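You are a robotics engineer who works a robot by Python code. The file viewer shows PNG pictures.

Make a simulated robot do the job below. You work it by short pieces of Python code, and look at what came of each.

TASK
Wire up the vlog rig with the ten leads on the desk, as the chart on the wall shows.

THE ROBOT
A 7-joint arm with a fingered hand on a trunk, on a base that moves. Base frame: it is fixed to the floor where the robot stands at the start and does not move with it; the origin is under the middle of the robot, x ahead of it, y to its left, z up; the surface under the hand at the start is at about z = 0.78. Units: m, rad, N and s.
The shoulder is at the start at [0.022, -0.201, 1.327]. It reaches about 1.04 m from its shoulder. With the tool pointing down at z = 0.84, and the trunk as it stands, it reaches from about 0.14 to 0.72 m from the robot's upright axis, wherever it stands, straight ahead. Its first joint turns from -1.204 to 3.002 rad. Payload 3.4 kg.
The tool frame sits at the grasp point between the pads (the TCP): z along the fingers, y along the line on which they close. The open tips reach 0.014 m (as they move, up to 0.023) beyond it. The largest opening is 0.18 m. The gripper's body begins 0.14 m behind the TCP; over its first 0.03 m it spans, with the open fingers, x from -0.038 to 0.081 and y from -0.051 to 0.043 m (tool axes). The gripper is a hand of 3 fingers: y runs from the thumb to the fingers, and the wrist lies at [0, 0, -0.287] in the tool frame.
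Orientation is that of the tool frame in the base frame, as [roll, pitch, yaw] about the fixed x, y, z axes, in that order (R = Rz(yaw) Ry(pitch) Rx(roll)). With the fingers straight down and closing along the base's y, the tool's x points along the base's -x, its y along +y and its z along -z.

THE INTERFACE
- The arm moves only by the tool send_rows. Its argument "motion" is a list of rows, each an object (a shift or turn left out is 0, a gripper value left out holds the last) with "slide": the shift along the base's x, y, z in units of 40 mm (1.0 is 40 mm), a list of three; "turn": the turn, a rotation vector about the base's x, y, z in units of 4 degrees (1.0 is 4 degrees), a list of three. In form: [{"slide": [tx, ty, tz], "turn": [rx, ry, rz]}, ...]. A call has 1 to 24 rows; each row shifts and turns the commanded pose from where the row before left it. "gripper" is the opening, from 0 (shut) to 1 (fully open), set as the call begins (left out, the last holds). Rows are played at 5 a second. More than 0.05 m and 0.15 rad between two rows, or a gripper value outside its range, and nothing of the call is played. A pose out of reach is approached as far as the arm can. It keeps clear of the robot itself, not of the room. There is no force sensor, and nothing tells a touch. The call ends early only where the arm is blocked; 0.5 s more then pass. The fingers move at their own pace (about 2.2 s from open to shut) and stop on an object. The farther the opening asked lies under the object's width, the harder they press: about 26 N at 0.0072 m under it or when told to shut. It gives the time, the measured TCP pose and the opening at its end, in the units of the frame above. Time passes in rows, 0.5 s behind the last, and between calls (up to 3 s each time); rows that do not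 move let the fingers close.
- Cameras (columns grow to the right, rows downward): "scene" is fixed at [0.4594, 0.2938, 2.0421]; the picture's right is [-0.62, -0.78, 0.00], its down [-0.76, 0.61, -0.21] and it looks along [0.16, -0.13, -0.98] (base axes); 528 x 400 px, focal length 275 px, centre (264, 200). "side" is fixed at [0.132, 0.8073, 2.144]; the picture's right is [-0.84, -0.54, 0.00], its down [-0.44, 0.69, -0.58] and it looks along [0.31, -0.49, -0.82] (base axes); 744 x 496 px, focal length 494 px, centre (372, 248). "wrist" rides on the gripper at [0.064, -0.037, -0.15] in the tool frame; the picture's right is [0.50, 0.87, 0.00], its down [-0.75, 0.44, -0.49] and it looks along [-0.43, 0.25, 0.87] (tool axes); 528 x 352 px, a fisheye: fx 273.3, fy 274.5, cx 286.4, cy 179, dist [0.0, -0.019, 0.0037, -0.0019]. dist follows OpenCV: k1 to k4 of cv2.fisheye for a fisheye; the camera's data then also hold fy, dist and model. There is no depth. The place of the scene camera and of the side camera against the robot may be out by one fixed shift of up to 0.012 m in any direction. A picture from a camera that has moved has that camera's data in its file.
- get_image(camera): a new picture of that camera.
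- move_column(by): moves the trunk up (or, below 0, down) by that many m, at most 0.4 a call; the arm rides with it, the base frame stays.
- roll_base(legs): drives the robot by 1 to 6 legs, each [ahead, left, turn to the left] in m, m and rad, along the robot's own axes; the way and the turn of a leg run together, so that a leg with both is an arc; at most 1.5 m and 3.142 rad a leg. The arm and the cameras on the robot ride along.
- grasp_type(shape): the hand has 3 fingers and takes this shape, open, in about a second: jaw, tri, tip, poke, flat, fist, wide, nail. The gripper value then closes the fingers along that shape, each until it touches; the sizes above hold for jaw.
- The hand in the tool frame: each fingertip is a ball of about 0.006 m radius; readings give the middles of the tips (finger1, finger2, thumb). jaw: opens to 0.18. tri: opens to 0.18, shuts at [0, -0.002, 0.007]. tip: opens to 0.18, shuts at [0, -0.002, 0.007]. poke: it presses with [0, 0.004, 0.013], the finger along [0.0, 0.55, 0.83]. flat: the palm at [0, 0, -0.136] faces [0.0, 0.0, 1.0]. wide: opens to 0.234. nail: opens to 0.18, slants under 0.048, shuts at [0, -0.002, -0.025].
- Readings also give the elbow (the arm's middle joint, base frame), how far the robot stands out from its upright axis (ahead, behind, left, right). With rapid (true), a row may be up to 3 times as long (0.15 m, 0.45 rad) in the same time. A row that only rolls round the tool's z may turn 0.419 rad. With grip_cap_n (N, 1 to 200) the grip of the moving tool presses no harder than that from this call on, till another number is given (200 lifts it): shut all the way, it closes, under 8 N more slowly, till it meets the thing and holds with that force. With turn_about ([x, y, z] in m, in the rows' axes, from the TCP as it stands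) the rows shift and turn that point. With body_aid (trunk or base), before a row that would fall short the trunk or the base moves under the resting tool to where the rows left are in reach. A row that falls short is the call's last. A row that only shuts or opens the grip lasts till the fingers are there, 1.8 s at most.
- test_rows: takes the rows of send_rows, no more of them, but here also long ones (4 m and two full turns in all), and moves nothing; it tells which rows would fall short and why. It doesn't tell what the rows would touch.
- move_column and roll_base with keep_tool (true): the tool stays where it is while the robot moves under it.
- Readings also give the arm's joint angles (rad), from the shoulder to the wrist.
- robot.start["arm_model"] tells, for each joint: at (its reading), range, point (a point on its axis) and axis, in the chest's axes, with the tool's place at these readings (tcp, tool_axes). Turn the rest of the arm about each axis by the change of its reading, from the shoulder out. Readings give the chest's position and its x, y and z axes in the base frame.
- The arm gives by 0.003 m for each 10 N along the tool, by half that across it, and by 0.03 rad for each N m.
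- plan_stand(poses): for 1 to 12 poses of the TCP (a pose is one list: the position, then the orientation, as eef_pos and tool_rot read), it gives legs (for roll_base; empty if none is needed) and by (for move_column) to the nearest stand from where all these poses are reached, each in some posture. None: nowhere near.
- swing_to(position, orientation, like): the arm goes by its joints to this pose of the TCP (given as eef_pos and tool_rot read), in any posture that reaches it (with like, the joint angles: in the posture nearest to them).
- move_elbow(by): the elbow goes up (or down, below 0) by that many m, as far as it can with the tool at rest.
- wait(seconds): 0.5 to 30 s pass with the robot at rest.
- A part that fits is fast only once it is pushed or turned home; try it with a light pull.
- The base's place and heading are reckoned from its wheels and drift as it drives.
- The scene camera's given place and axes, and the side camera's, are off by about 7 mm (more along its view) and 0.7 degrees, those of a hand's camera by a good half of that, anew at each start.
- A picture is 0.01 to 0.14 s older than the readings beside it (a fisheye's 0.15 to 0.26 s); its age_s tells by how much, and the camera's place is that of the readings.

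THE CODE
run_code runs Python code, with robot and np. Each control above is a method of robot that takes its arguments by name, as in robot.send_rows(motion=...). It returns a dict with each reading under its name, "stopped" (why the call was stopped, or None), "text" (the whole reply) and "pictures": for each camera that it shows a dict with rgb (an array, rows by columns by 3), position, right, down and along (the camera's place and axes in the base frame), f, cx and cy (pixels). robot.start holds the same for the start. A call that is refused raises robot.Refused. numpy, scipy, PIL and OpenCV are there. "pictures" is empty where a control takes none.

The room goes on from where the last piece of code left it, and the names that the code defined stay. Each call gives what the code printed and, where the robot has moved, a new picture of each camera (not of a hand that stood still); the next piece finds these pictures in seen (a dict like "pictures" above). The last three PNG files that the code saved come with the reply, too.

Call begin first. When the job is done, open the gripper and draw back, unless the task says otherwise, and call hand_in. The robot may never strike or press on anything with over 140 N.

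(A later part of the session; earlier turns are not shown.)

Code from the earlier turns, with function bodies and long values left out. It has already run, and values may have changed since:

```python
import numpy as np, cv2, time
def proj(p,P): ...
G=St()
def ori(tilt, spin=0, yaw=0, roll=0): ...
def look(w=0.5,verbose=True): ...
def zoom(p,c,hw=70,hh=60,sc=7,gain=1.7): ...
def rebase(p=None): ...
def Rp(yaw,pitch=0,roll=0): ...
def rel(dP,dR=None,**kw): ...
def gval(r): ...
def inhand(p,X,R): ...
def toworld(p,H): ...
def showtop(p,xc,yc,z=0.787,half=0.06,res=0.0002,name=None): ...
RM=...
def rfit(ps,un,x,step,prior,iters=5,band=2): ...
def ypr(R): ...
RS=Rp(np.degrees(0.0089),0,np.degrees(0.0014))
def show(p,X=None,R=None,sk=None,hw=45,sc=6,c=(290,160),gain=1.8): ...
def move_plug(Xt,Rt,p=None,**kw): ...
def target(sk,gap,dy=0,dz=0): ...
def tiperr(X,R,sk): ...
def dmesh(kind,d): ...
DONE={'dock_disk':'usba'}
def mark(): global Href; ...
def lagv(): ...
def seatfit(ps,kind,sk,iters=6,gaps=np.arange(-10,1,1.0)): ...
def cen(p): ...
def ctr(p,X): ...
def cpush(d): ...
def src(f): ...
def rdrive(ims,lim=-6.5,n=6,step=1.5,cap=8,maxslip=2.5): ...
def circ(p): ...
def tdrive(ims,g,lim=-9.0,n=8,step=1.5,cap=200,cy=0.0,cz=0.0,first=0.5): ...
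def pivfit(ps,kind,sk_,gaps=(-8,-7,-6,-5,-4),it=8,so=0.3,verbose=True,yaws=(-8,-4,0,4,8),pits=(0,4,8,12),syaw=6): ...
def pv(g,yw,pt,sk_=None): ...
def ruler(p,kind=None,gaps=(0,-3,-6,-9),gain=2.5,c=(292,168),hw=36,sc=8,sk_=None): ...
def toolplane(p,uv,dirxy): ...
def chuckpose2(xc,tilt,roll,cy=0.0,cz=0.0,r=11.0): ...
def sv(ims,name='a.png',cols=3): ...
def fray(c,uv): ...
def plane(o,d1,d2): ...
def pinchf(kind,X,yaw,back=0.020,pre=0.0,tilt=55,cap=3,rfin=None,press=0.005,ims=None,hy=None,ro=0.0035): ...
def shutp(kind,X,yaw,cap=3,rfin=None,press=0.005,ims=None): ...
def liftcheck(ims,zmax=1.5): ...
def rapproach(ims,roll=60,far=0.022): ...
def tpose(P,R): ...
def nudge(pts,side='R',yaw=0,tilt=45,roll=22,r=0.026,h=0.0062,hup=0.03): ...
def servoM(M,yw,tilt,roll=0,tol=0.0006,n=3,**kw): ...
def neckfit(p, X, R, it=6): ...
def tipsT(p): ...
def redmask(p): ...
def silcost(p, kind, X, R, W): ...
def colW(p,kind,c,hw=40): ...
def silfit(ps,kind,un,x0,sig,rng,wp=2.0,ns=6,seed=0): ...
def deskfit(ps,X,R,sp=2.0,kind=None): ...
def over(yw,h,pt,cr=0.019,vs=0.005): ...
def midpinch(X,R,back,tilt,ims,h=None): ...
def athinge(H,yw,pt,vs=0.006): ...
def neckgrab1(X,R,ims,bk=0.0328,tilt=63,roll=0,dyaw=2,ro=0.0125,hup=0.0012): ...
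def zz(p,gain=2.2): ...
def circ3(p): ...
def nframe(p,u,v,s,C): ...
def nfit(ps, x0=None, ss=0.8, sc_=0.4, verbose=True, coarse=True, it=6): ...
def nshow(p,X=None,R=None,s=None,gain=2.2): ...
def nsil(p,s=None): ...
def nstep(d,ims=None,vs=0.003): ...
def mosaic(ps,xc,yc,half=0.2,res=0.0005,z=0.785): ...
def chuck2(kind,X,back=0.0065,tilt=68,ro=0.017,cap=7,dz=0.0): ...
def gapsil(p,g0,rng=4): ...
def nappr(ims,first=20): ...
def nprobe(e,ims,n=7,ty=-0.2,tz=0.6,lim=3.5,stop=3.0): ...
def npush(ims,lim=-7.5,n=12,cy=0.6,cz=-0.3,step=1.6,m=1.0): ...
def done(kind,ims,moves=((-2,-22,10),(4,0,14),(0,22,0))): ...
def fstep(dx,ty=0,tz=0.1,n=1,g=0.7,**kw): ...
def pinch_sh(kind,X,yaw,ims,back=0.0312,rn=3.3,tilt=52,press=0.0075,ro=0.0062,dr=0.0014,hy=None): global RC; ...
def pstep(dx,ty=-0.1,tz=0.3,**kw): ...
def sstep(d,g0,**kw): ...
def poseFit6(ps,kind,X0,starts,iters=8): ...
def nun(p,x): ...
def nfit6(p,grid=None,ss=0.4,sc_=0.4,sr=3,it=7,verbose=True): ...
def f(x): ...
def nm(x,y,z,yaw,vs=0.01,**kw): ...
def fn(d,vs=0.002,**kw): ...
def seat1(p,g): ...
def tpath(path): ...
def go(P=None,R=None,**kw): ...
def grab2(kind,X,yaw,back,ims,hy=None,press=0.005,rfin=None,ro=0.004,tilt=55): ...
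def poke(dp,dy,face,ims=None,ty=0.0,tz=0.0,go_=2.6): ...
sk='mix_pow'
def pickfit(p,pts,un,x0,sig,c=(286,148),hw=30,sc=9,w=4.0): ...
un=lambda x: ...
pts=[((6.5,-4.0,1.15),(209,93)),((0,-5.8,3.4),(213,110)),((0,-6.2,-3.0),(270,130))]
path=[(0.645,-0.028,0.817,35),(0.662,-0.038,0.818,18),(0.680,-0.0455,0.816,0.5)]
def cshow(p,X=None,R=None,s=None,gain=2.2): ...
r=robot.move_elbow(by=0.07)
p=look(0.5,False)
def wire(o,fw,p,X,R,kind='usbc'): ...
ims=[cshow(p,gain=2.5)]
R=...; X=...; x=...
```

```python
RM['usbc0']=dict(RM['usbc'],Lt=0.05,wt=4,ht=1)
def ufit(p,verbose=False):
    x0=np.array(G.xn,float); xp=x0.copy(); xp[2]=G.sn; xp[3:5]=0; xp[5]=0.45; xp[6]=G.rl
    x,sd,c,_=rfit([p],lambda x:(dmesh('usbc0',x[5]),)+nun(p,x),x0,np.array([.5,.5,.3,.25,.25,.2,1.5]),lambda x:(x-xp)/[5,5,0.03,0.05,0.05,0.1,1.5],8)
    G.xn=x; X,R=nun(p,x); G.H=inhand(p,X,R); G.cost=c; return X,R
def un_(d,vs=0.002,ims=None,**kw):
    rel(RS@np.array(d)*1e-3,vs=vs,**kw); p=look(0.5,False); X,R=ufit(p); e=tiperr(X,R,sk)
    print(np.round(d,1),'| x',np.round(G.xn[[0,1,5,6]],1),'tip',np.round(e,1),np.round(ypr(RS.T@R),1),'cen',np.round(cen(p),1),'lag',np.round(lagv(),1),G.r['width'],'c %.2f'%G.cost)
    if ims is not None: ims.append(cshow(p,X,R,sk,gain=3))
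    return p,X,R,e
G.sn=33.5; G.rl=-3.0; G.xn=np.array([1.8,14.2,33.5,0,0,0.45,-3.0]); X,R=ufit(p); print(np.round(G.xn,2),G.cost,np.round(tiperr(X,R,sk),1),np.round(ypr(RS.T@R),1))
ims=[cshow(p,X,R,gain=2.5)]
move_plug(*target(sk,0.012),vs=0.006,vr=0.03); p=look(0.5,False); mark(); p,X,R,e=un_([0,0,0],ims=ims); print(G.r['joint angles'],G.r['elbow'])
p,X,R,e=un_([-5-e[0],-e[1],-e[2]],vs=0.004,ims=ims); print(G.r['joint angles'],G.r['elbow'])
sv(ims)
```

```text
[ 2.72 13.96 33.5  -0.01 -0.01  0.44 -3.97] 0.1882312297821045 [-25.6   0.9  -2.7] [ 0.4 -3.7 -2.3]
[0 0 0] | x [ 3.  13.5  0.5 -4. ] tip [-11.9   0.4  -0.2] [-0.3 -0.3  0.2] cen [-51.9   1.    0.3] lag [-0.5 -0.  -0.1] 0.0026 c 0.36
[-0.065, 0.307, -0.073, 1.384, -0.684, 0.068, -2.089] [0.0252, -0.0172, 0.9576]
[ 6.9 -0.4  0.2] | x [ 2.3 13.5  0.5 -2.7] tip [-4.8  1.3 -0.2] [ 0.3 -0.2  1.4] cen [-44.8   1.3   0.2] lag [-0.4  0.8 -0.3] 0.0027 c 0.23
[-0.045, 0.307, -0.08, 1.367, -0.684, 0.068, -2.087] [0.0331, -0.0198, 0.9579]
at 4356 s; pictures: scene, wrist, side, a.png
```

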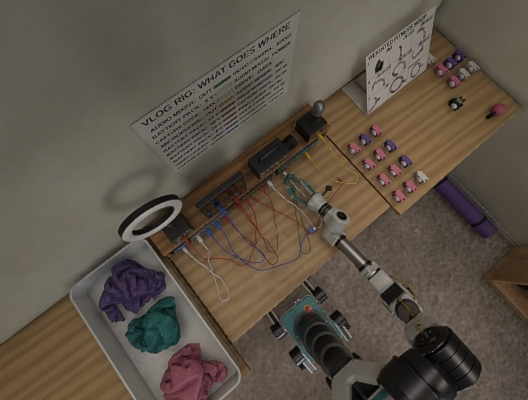

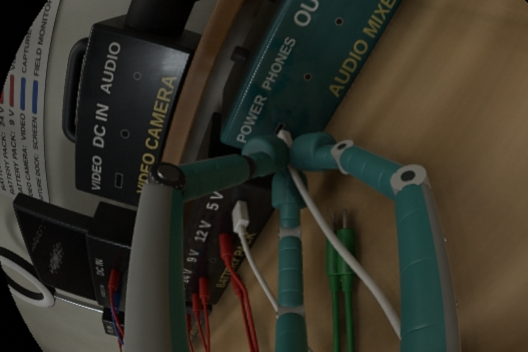

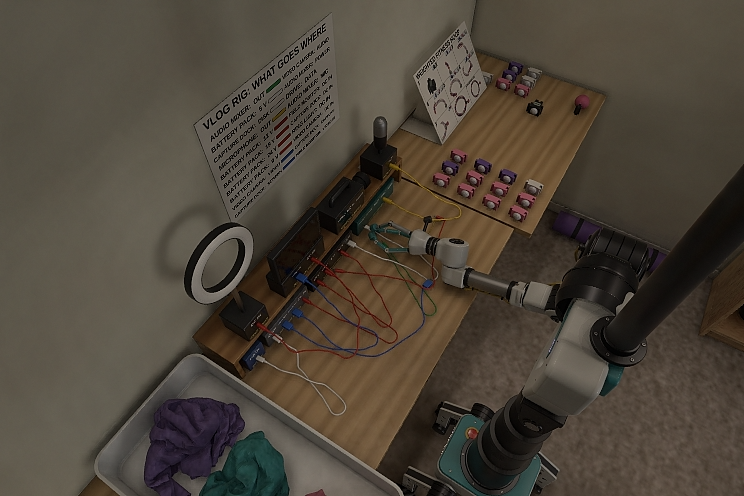

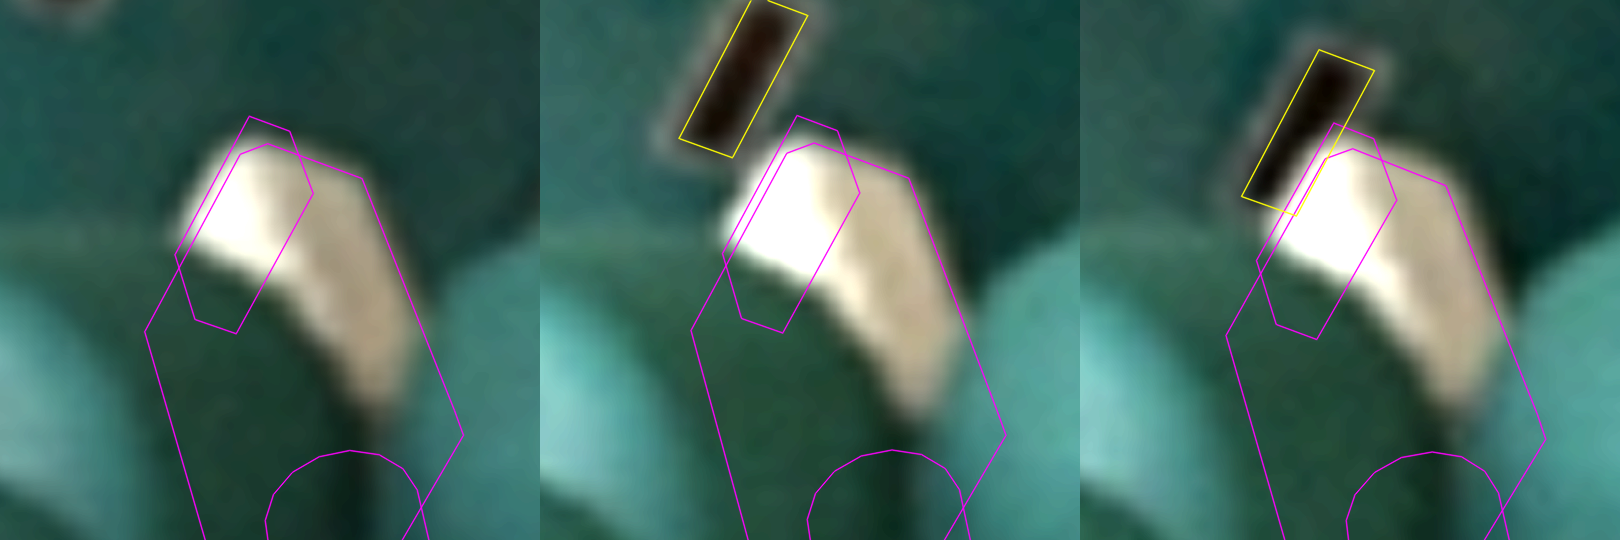

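```python
ims=[]
p,X,R,e=un_([2.0,-1.0,0.2],ims=ims); mark(); u0=G.xn[:2].copy()
for i in range(6):
    p,X,R,e=un_([1.0,np.clip(-e[1]*0.6,-0.5,0.5),np.clip(-e[2]*0.6,-0.5,0.5)],ims=ims)
    if np.linalg.norm(G.xn[:2]-u0)>2.2 or lagv()[0]<-1.3 or e[0]>2.2: break
sv(ims[-6:])
```

```text
[ 2.  -1.   0.2] | x [ 2.4 13.2  0.5 -2.8] tip [-2.7  0.2 -0.4] [ 0.2 -0.4  1.4] cen [-42.7   0.4   0.2] lag [-0.3  0.8 -0.5] 0.0027 c 0.28
[ 1.  -0.1  0.2] | x [16.3 27.7  0.5 -3.1] tip [-4.6 -9.2  9.1] [-13.3  12.6   4.6] cen [-42.6   0.1   0.6] lag [-0.9 -0.1  0.1] 0.0029 c 0.62
at 4358 s; pictures: scene, wrist, side, a.png
```

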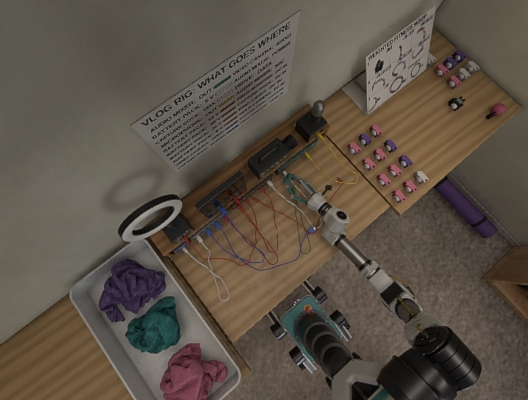

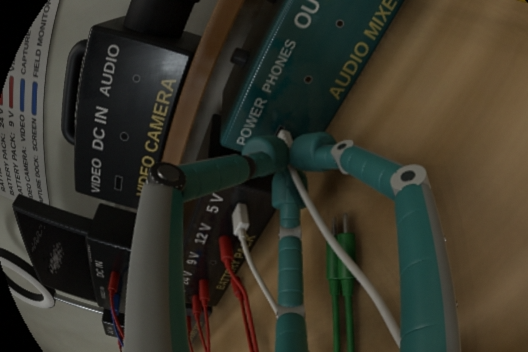

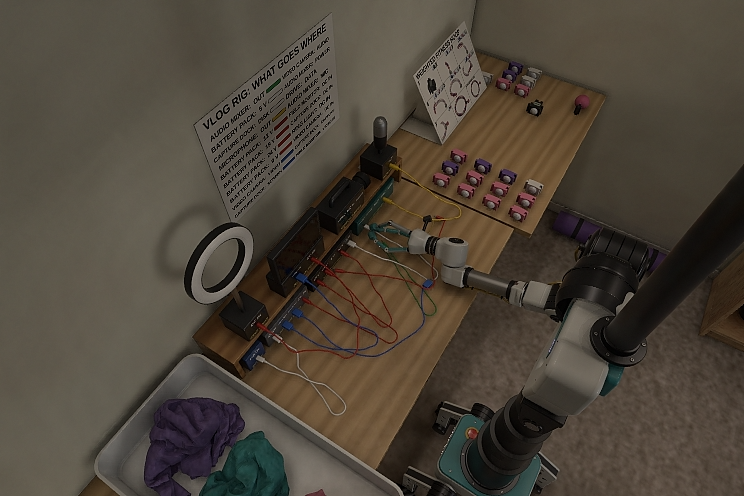

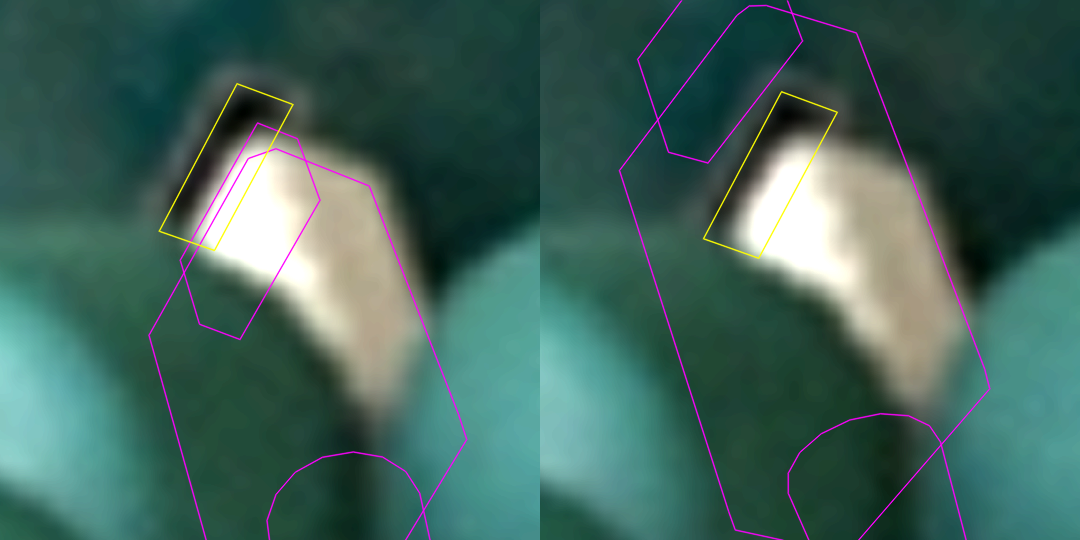

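```python
def edges(p,x):
    X,R=nun(p,x); m=RM['usbc']; w,h=m['wb']/2,m['hb']/2; out=[]
    segs=[((0,-w+1.2,h),(0,-w+4.0,h)),((0,-w,h-1.5),(0,-w,-h+1.5)),((-3,-w+0.3,-h+0.3),(-10,-w+0.3,-h+0.3))]
    c=proj(p,X+R@np.array([-6,-2,0])*1e-3).ravel(); I=p['rgb'][...,0].astype(np.float32); s=np.arange(-3.5,3.51,0.1)
    for a,b in segs:
        u=proj(p,X+np.linspace(a,b,5)*1e-3@R.T); d=u[-1]-u[0]; n=np.array([-d[1],d[0]])/np.linalg.norm(d); n*=np.sign(n@(u[2]-c))
        q=(u[:,None]+s[None,:,None]*n).astype(np.float32); v=cv2.remap(I,q[...,0],q[...,1],cv2.INTER_CUBIC).mean(0); g=-np.gradient(v); k=g.argmax(); wd=np.abs(s-s[k])<1.2; gg=np.maximum(g[wd],0)**2
        out.append((n,(gg@s[wd])/gg.sum()))
    return np.array([o[0] for o in out]),np.array([o[1] for o in out])
def ufit(p):
    x=np.array(G.xn,float)
    for it in range(3):
        N,o=edges(p,x); cor=lambda x:proj(p,nun(p,x)[0]+nun(p,x)[1]@np.array([0,-6e-3,0])).ravel()
        Jm=np.c_[cor(x+np.eye(7)[0])-cor(x),cor(x+np.eye(7)[1])-cor(x)]; dx=np.linalg.lstsq(N@Jm,o-G.o0,rcond=None)[0]; x[:2]+=np.clip(dx,-4,4)
    G.cost=np.abs(o-G.o0-N@Jm@dx).max(); G.xn=x; X,R=nun(p,x); G.H=inhand(p,X,R); return X,R
G.xn=np.array([2.5,13.4,33.5,0,0,0.45,-3.2]); N,G.o0=edges(p,G.xn); print(np.round(N,2),np.round(G.o0,2)); X,R=ufit(p); e=tiperr(X,R,sk); print(np.round(e,1))
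ims=[]; u0=G.xn[:2].copy()
for i in range(7):
    p,X,R,e=un_([0.9,np.clip(-e[1]*0.6,-0.5,0.5),np.clip(-e[2]*0.6,-0.5,0.5)],ims=ims)
    if np.linalg.norm(G.xn[:2]-u0)>2.2 or lagv()[0]<-1.8 or e[0]>2.2: break
sv(ims[-6:])
```

```text
[[-0.87 -0.48]
 [ 0.36 -0.93]
 [ 0.93 -0.37]] [0.12 0.29 0.43]
[-2.6 -0.1  0.1]
[ 0.9  0.1 -0.1] | x [ 2.6 13.2  0.4 -3.2] tip [-1.7 -1.1  0.4] [ 0.1 -0.5  0.9] cen [-41.7  -0.8   1.1] lag [-0.9 -1.1  0.7] 0.0029 c 0.08
[ 0.9  0.5 -0.3] | x [ 2.8 13.1  0.4 -3.2] tip [-1.  -0.7 -0.2] [-0.1 -0.6  0.9] cen [-40.9  -0.4   0.5] lag [-1.  -1.2  0.4] 0.0029 c 0.01
[0.9 0.4 0.1] | x [ 2.8 12.4  0.4 -3.2] tip [-0.2 -0.1 -0.4] [-0.  -1.3  0.9] cen [-40.2   0.2   0.8] lag [-1.2 -1.   0.5] 0.0029 c 0.05
[0.9 0.1 0.2] | x [ 2.3 11.6  0.4 -3.2] tip [ 0.6  0.1 -0.5] [ 0.5 -2.1  0.9] cen [-39.4   0.1   1.2] lag [-1.3 -1.2  0.7] 0.0027 c 0.01
[ 0.9 -0.1  0.3] | x [ 2.3 10.9  0.4 -3.2] tip [ 1.2 -0.  -0.5] [ 0.5 -2.8  0.8] cen [-38.9  -0.1   0.7] lag [-1.5 -1.3  0.9] 0.0022 c 0.10
at 4363 s; pictures: scene, wrist, side, a.png
```

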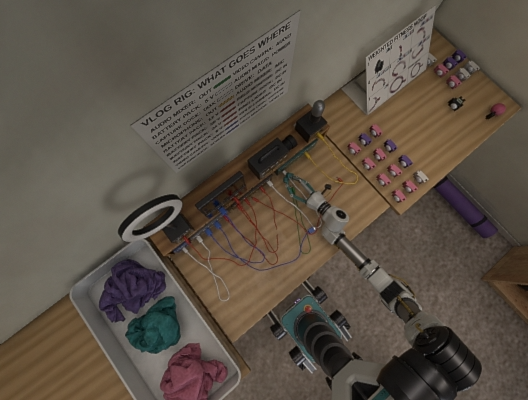

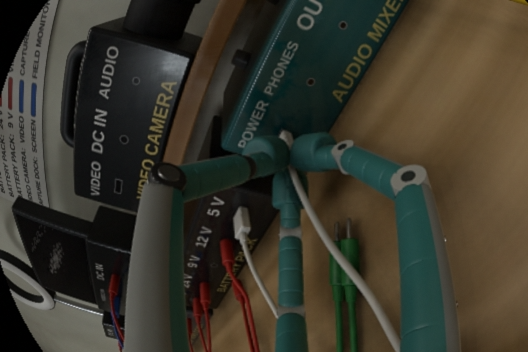

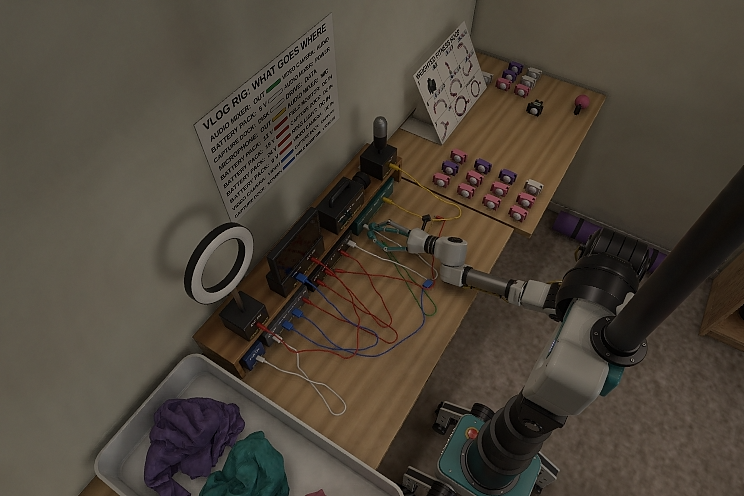

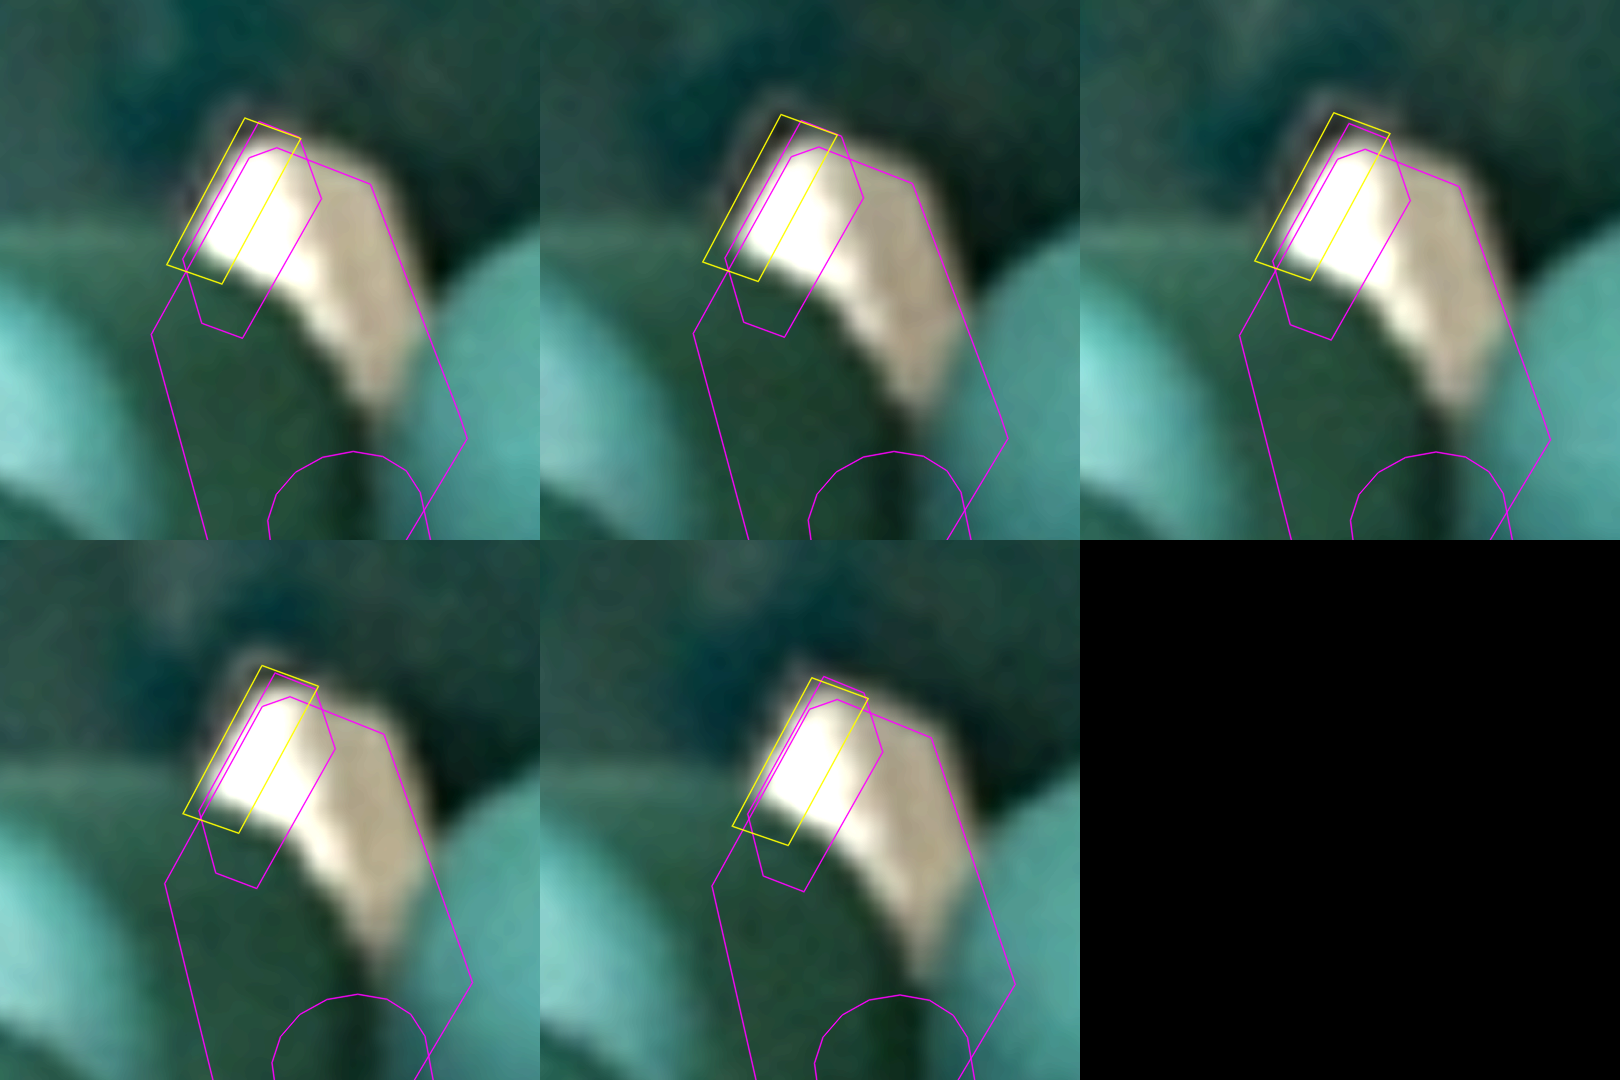

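```python
ims=[]
for i in range(6):
    c=cen(G.p); p,X,R,e=un_([1.1,np.clip((0.3-c[1])*0.6,-0.5,0.5),np.clip((0.0-c[2])*0.6,-0.5,0.5)],ims=ims); print('      ',tipsT(p))
    if np.abs(e[1:]).max()>2.0 or lagv()[0]<-4.5: break
sv(ims[-6:])
```

```text
[ 1.1  0.2 -0.4] | x [ 2.6 10.7  0.4 -3.2] tip [ 1.6  0.3 -0.6] [ 0.2 -3.   0.8] cen [-38.4   0.4   0.8] lag [-2.2 -1.1  1.4] 0.0026 c 0.03
       [[6.1, 3.2, 7.5], [-7.2, 5.3, 7.5], [0.1, -5.3, 6.9]]
[ 1.1 -0.1 -0.5] | x [ 2.  11.2  0.4 -3.2] tip [ 2.2  0.7 -0.8] [ 0.8 -2.5  0.9] cen [-37.9   0.5   0.2] lag [-2.8 -0.9  1.3] 0.0027 c 0.05
       [[6.1, 3.2, 7.5], [-7.2, 5.3, 7.5], [0.1, -5.3, 6.9]]
[ 1.1 -0.1 -0.1] | x [ 0.9 10.7  0.4 -3.2] tip [ 2.6  1.2 -1. ] [ 1.9 -2.9  0.9] cen [-37.8  -0.    0.6] lag [-3.4 -1.2  1.6] 0.0029 c 0.00
       [[6.1, 3.2, 7.5], [-7.2, 5.3, 7.5], [0.5, -5.8, 5.7]]
[ 1.1  0.2 -0.4] | x [-0.2 12.5  0.4 -3.2] tip [ 3.9  1.5 -1. ] [ 2.9 -1.1  1. ] cen [-36.5  -0.4  -0.7] lag [-3.2 -1.7  0.7] 0.0029 c 0.02
       [[6.1, 3.2, 7.5], [-7.2, 5.3, 7.5], [0.5, -5.8, 5.7]]
[1.1 0.4 0.4] | x [ 0.9 12.6  0.4 -3.2] tip [ 4.1  1.4 -0.9] [ 1.8 -1.   0.9] cen [-36.3   0.3  -0.7] lag [-4.2 -1.4  0.3] 0.0029 c 0.01
       [[6.1, 3.2, 7.5], [-7.2, 5.3, 7.5], [0.5, -5.8, 5.7]]
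[1.1 0.  0.4] | x [ 0.8 12.5  0.4 -3.2] tip [ 4.5  1.7 -1.1] [ 1.9 -1.1  0.9] cen [-35.9   0.5  -0.8] lag [-4.8 -1.3 -0.3] 0.0031 c 0.16
       [[6.1, 3.2, 7.5], [-7.2, 5.3, 7.5], [0.5, -5.8, 5.7]]
at 4369 s; pictures: scene, wrist, side, a.png
```

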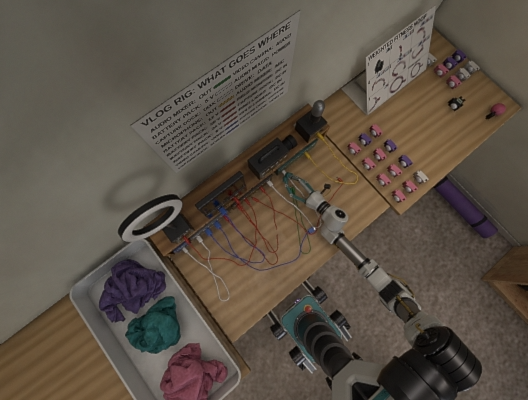

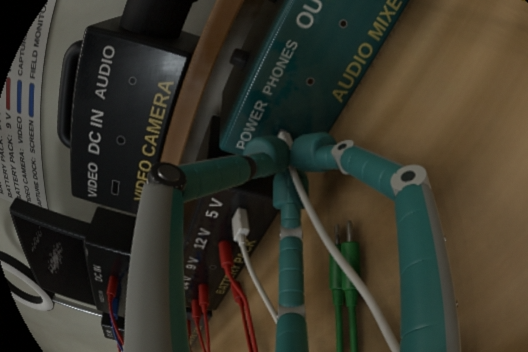

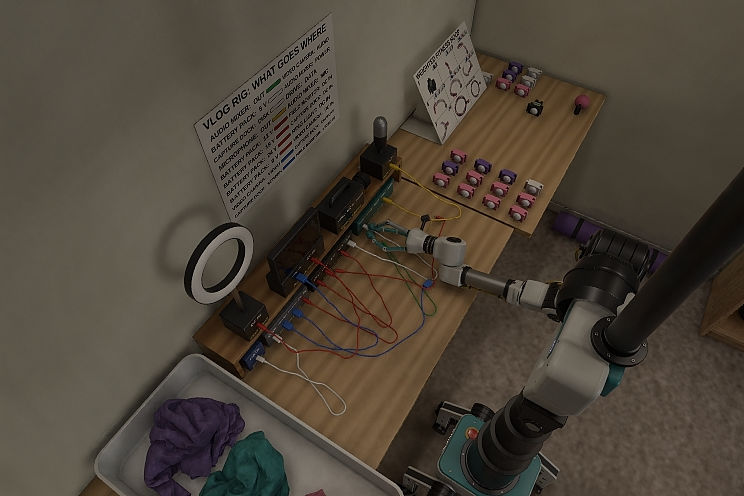

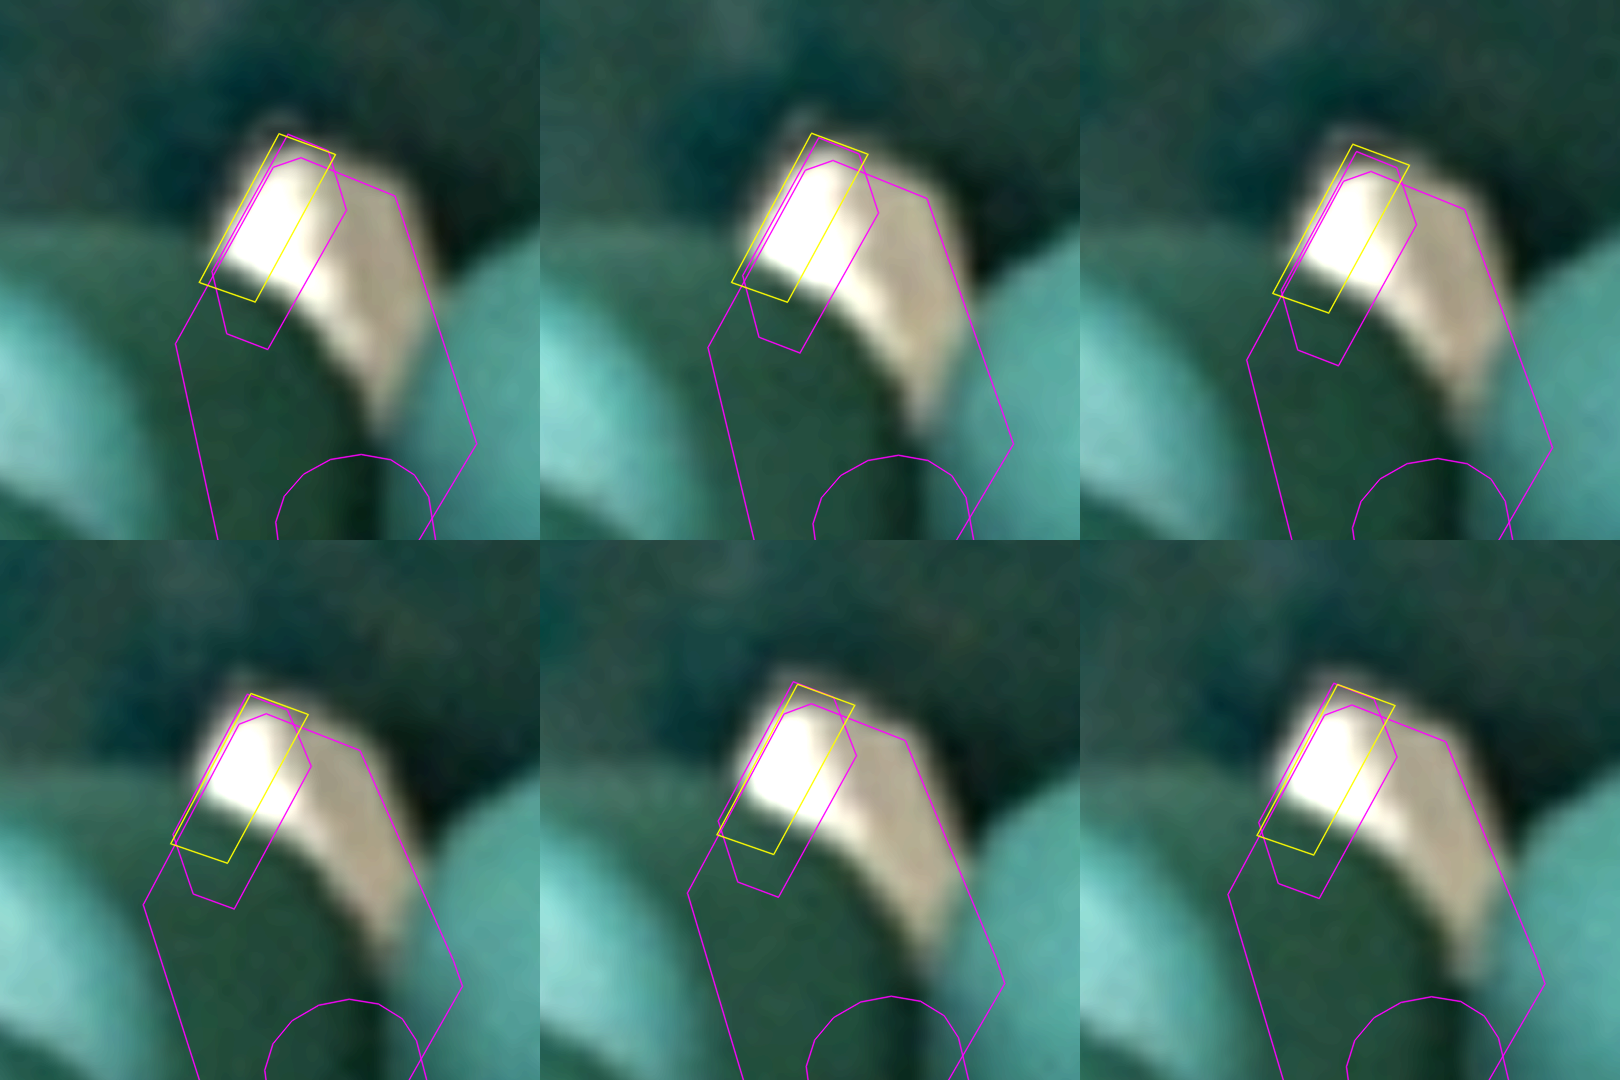

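```python
ims=[]
for i in range(7):
    c=cen(G.p); p,X,R,e=un_([1.1,np.clip((0.4-c[1])*0.6,-0.5,0.5),np.clip((-0.2-c[2])*0.6,-0.5,0.5)],ims=ims); print('      ',tipsT(p))
    c=cen(p)
    if np.abs(c[1:]).max()>2.2 or lagv()[0]<-8.5: break
sv(ims[-6:])
```

```text
[ 1.1 -0.   0.4] | x [ 0.9 11.9  0.4 -3.2] tip [ 5.6  1.7 -1.1] [ 1.8 -1.8  0.9] cen [-34.8   0.5  -0.4] lag [-4.9 -1.1 -0.2] 0.0035 c 0.07
       [[6.1, 3.2, 7.5], [-7.2, 5.3, 7.5], [0.5, -5.8, 5.7]]
[ 1.1 -0.1  0.1] | x [ 0.4 11.8  0.4 -3.2] tip [ 7.9  2.  -1.1] [ 2.3 -1.8  0.9] cen [-32.5   0.5  -0.3] lag [-3.7 -1.1 -0.2] 0.0036 c 0.03
       [[6.1, 3.2, 7.5], [-7.2, 5.3, 7.5], [0.5, -5.8, 5.7]]
[ 1.1 -0.   0. ] | x [-0.1 12.2  0.4 -3.2] tip [ 8.4  2.  -1.1] [ 2.8 -1.4  0.9] cen [-32.    0.1  -0.6] lag [-4.2 -1.4 -0.6] 0.0036 c 0.01
       [[6.1, 3.2, 7.5], [-7.2, 5.3, 7.5], [0.5, -5.8, 5.7]]
[1.1 0.2 0.2] | x [-0.1 11.5  0.4 -3.2] tip [ 8.7  2.  -1.2] [ 2.7 -2.2  0.9] cen [-31.6   0.2  -0.1] lag [-5.  -1.5 -0.3] 0.0036 c 0.00
       [[6.1, 3.2, 7.5], [-7.2, 5.3, 7.5], [0.5, -5.8, 5.7]]
[ 1.1  0.1 -0. ] | x [-1.3 10.7  0.4 -3.2] tip [ 9.   2.2 -1.3] [ 4.  -2.9  1. ] cen [-31.3  -0.5   0.3] lag [-5.7 -2.3  0.1] 0.0033 c 0.03
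       [[6.1, 3.2, 7.5], [-7.2, 5.3, 7.5], [0.5, -5.8, 5.7]]
[ 1.1  0.5 -0.3] | x [-1.4 10.7  0.4 -3.2] tip [ 9.5  2.4 -1.6] [ 4.  -2.8  1. ] cen [-31.2  -0.2  -0.5] lag [-6.3 -2.6  0. ] 0.0035 c 0.00
       [[6.1, 3.2, 7.5], [-7.3, 6.7, 6.8], [0.5, -5.8, 5.7]]
[1.1 0.4 0.2] | x [-1.3 10.5  0.4 -3.2] tip [ 9.6  2.4 -1.7] [ 3.9 -3.1  1. ] cen [-30.9   0.4  -0.4] lag [-7.3 -2.8  0. ] 0.0036 c 0.06
       [[6.1, 3.2, 7.5], [-7.3, 6.7, 6.8], [-1.0, -5.6, 6.4]]
at 4376 s; pictures: scene, wrist, side, a.png
```

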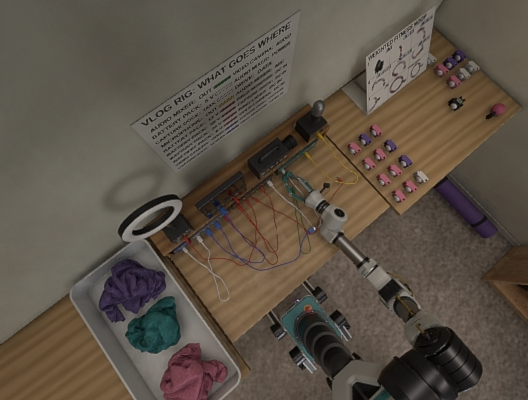

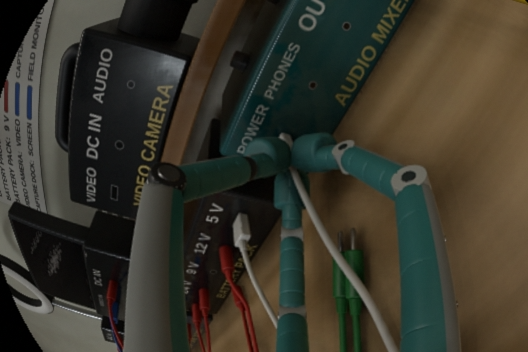

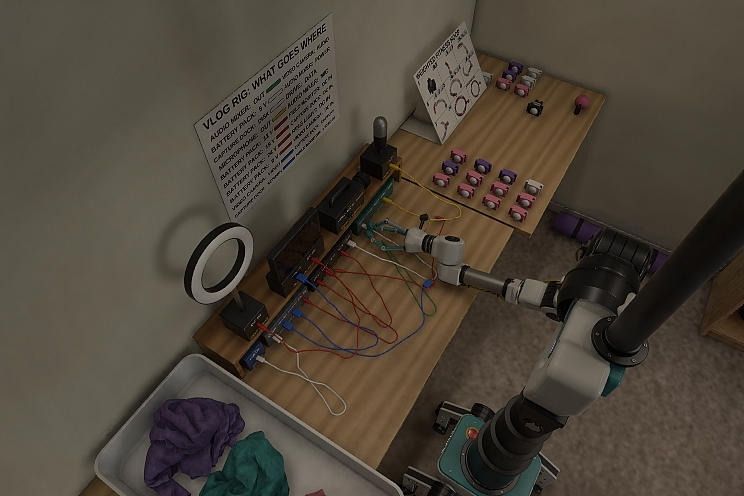

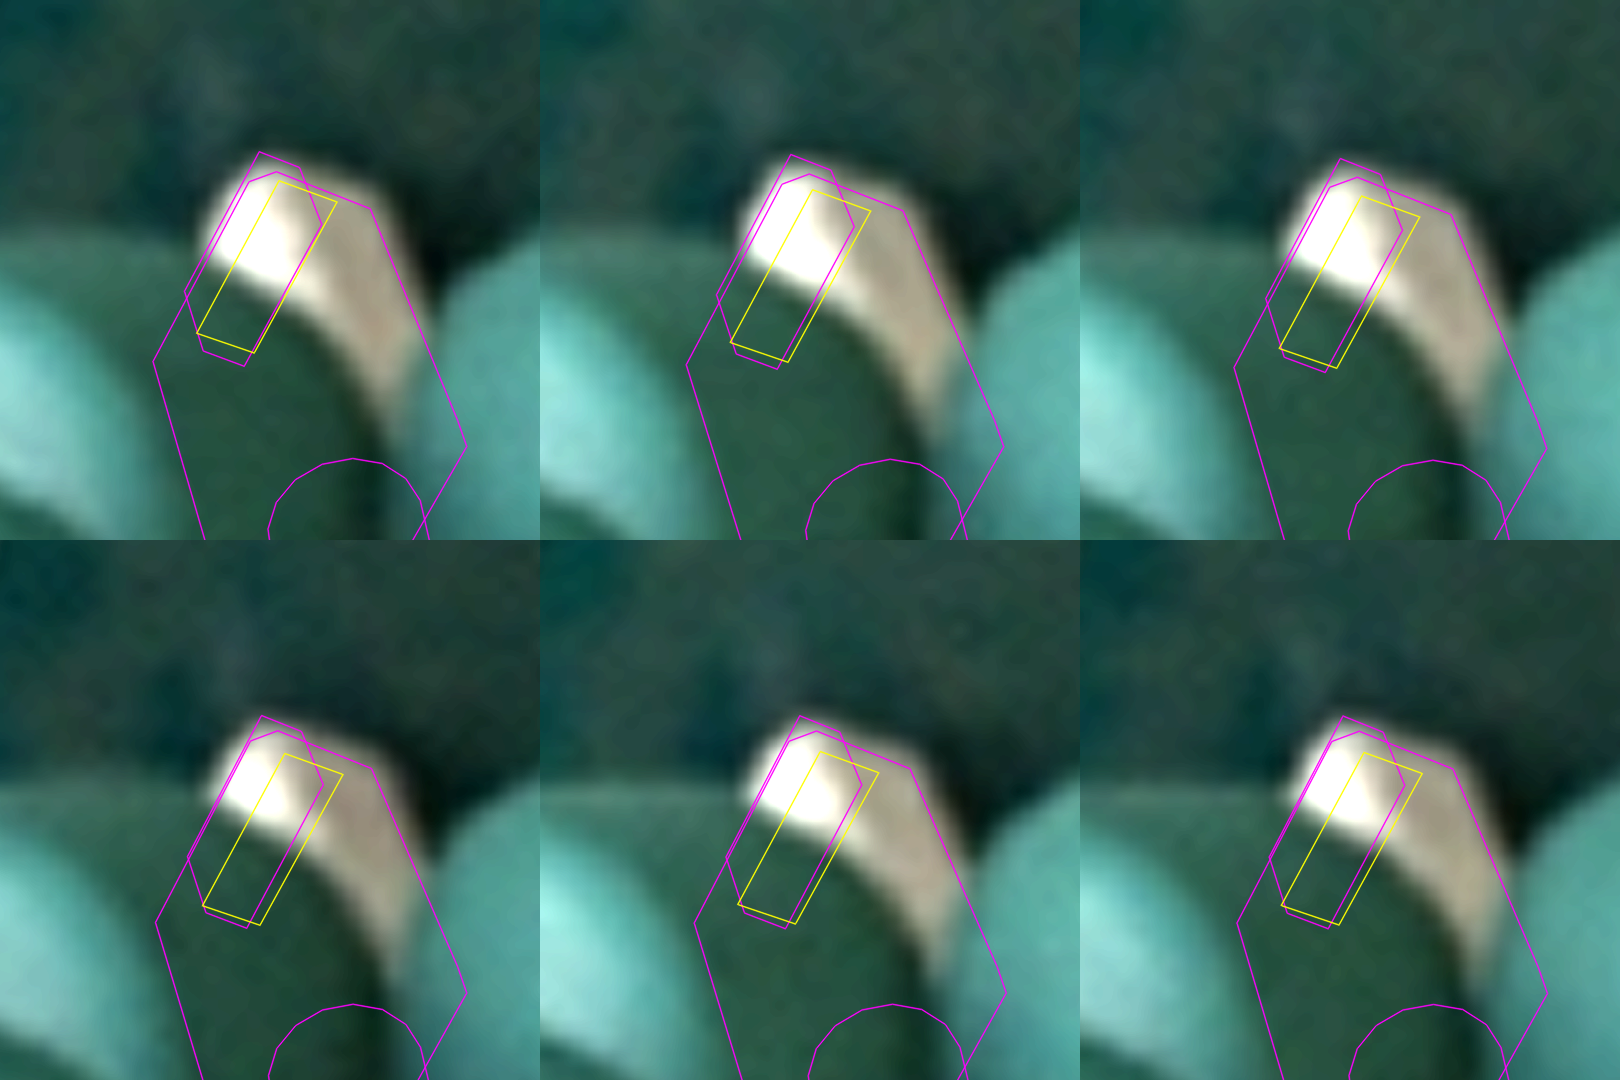

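```python
ims=[]; cpush([1.3,0,0.1]); x=done('usbc',ims); sv(ims); print(len(DONE),G.r['joint angles'],G.r['elbow'])
```

```text
[1.3 0.  0.1] cen [-30.9   0.4  -0.5] lag [-8.3 -2.9  0.1] w 0.0044
[-8.3 -2.6  0.1] cen [-32.   -0.4   0.9] lag [-1.8 -0.4  0.2] w 0.0034
mix_pow body front (gap,y,z) [-1.3   0.33  0.25] ypr [ 2.4 -3.   0.2] dl 0.07 cost 0.14
15 [0.101, 0.792, -0.588, 1.609, -0.372, -0.382, -1.813] [0.0765, -0.1661, 1.0476]
at 4386 s; pictures: scene, wrist, side, a.png
```

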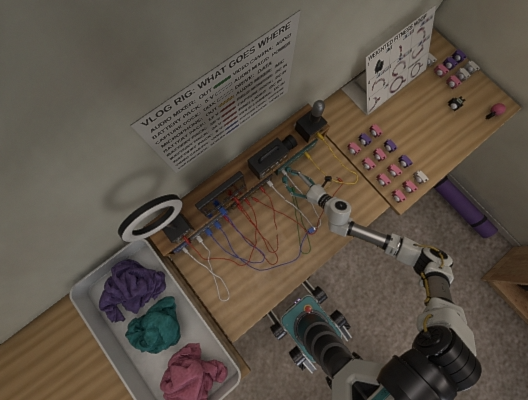

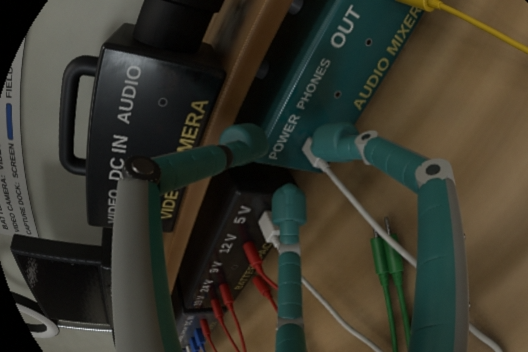

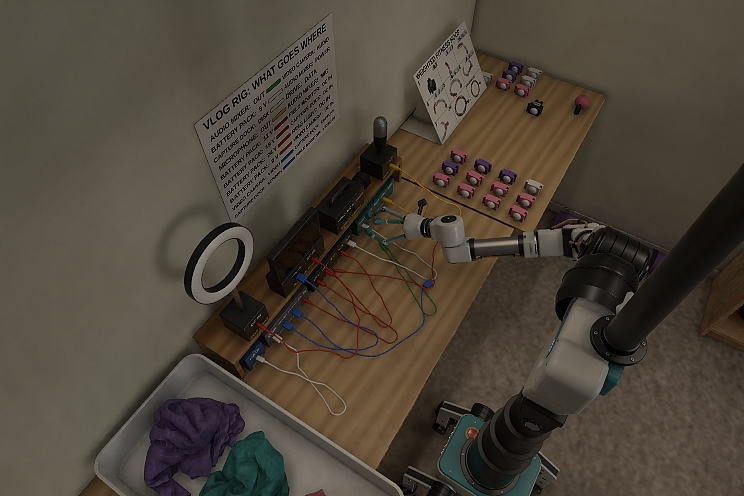

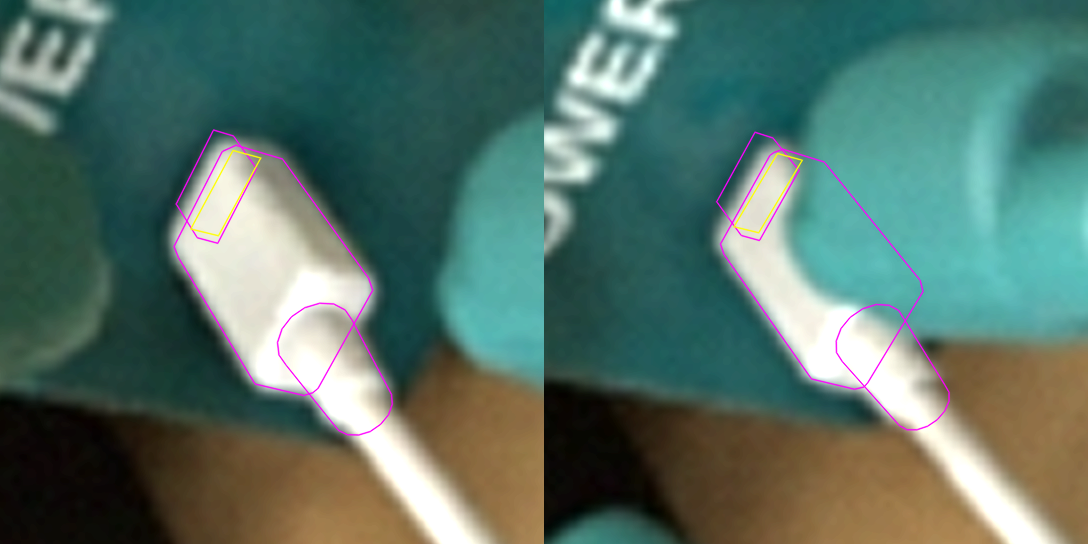

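```python
ims=[]; ps=[]
rel([-0.02,-0.01,0.0],vs=0.015,gripper=gval(0.04)); look(0.5,False)
for P,R in (([0.655,-0.055,0.85],ori(55,90,12)),([0.655,-0.075,0.85],ori(52,90,26))):
    print(tpose(np.array(P),R)); p=G.p; rel(np.array(P)-p['Pt'],R@p['Rt'].T,vs=0.015,vr=0.06); p=look(0.5,False); ps.append(p); print(G.r['joint angles'],np.round(p['position'],3))
x,(m_,X,R)=seatfit(ps,'usbc',sk,10,gaps=[-0.8])
for p in ps: ims+=[show(p,None,None,None,c=ctr(p,X-RS[:,0]*0.01),hw=22,sc=12,gain=2.5),show(p,X,R,sk,c=ctr(p,X-RS[:,0]*0.01),hw=22,sc=12,gain=2.5)]
sv(ims,cols=2)
```

```text
every row is in reach
[0.354, 1.073, -0.972, 1.688, -0.026, -0.36, -1.957] [ 0.573 -0.139  0.969]
every row is in reach
[0.785, 1.197, -1.485, 1.585, 0.276, -0.038, -2.173] [ 0.6   -0.174  0.974]
mix_pow body front (gap,y,z) [-0.59  0.5   0.08] ypr [ 2.1 -2.4  1.2] dl 0.09 cost 0.17
at 4391 s; pictures: scene, wrist, side, a.png
```

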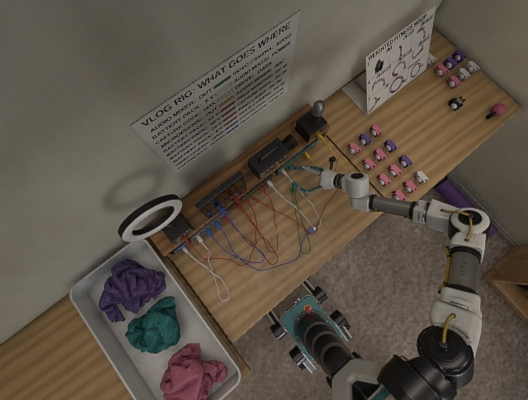

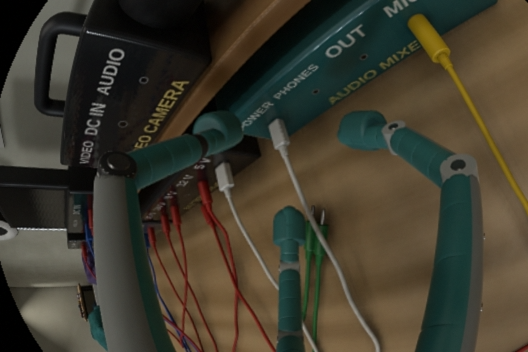

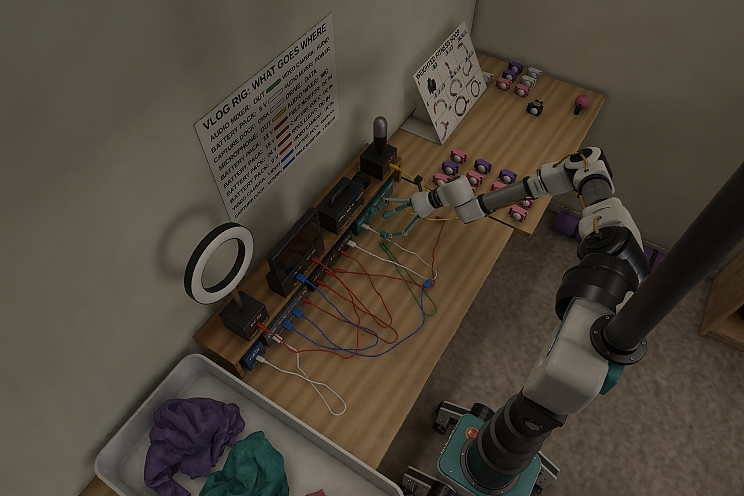

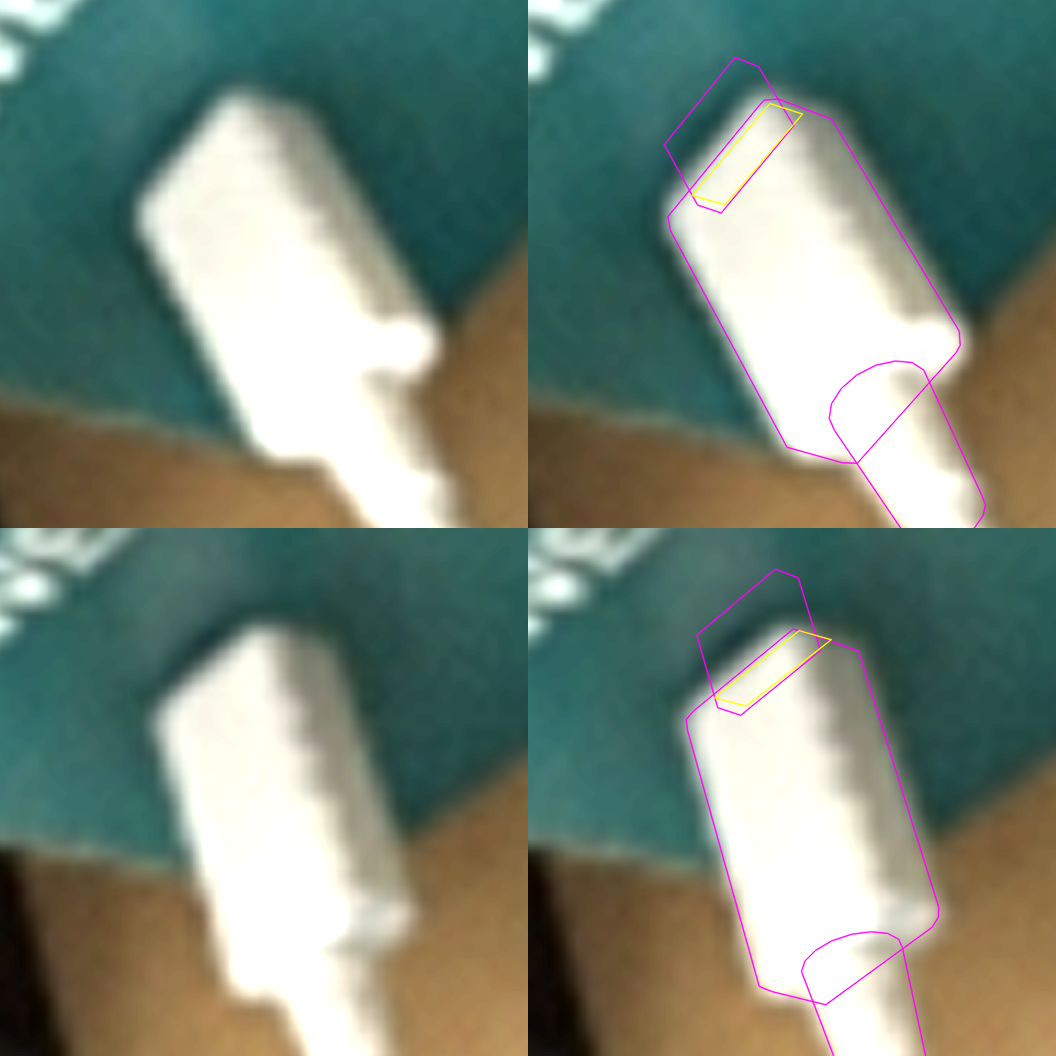

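```python
p=G.p; P,R=np.array([0.585,-0.04,0.875]),ori(48,90,-8); rel(P-p['Pt'],R@p['Rt'].T,vs=0.02,vr=0.06,gripper=gval(0.05)); p=look(0.5,False); print(G.r['joint angles'],G.r['elbow'])
p1=p; o1=showtop(p,0.59,-0.03,half=0.1,res=0.00025)
rel([-0.01,0.06,0],vs=0.02); p=look(0.5,False); o2=showtop(p,0.59,-0.03,half=0.1,res=0.00025)
sv([o1,o2],cols=2)
```

```text
[0.325, 1.091, -0.998, 2.035, -0.028, -0.981, -1.712] [0.1, -0.2324, 1.1438]
at 4396 s; pictures: scene, wrist, side, a.png
```

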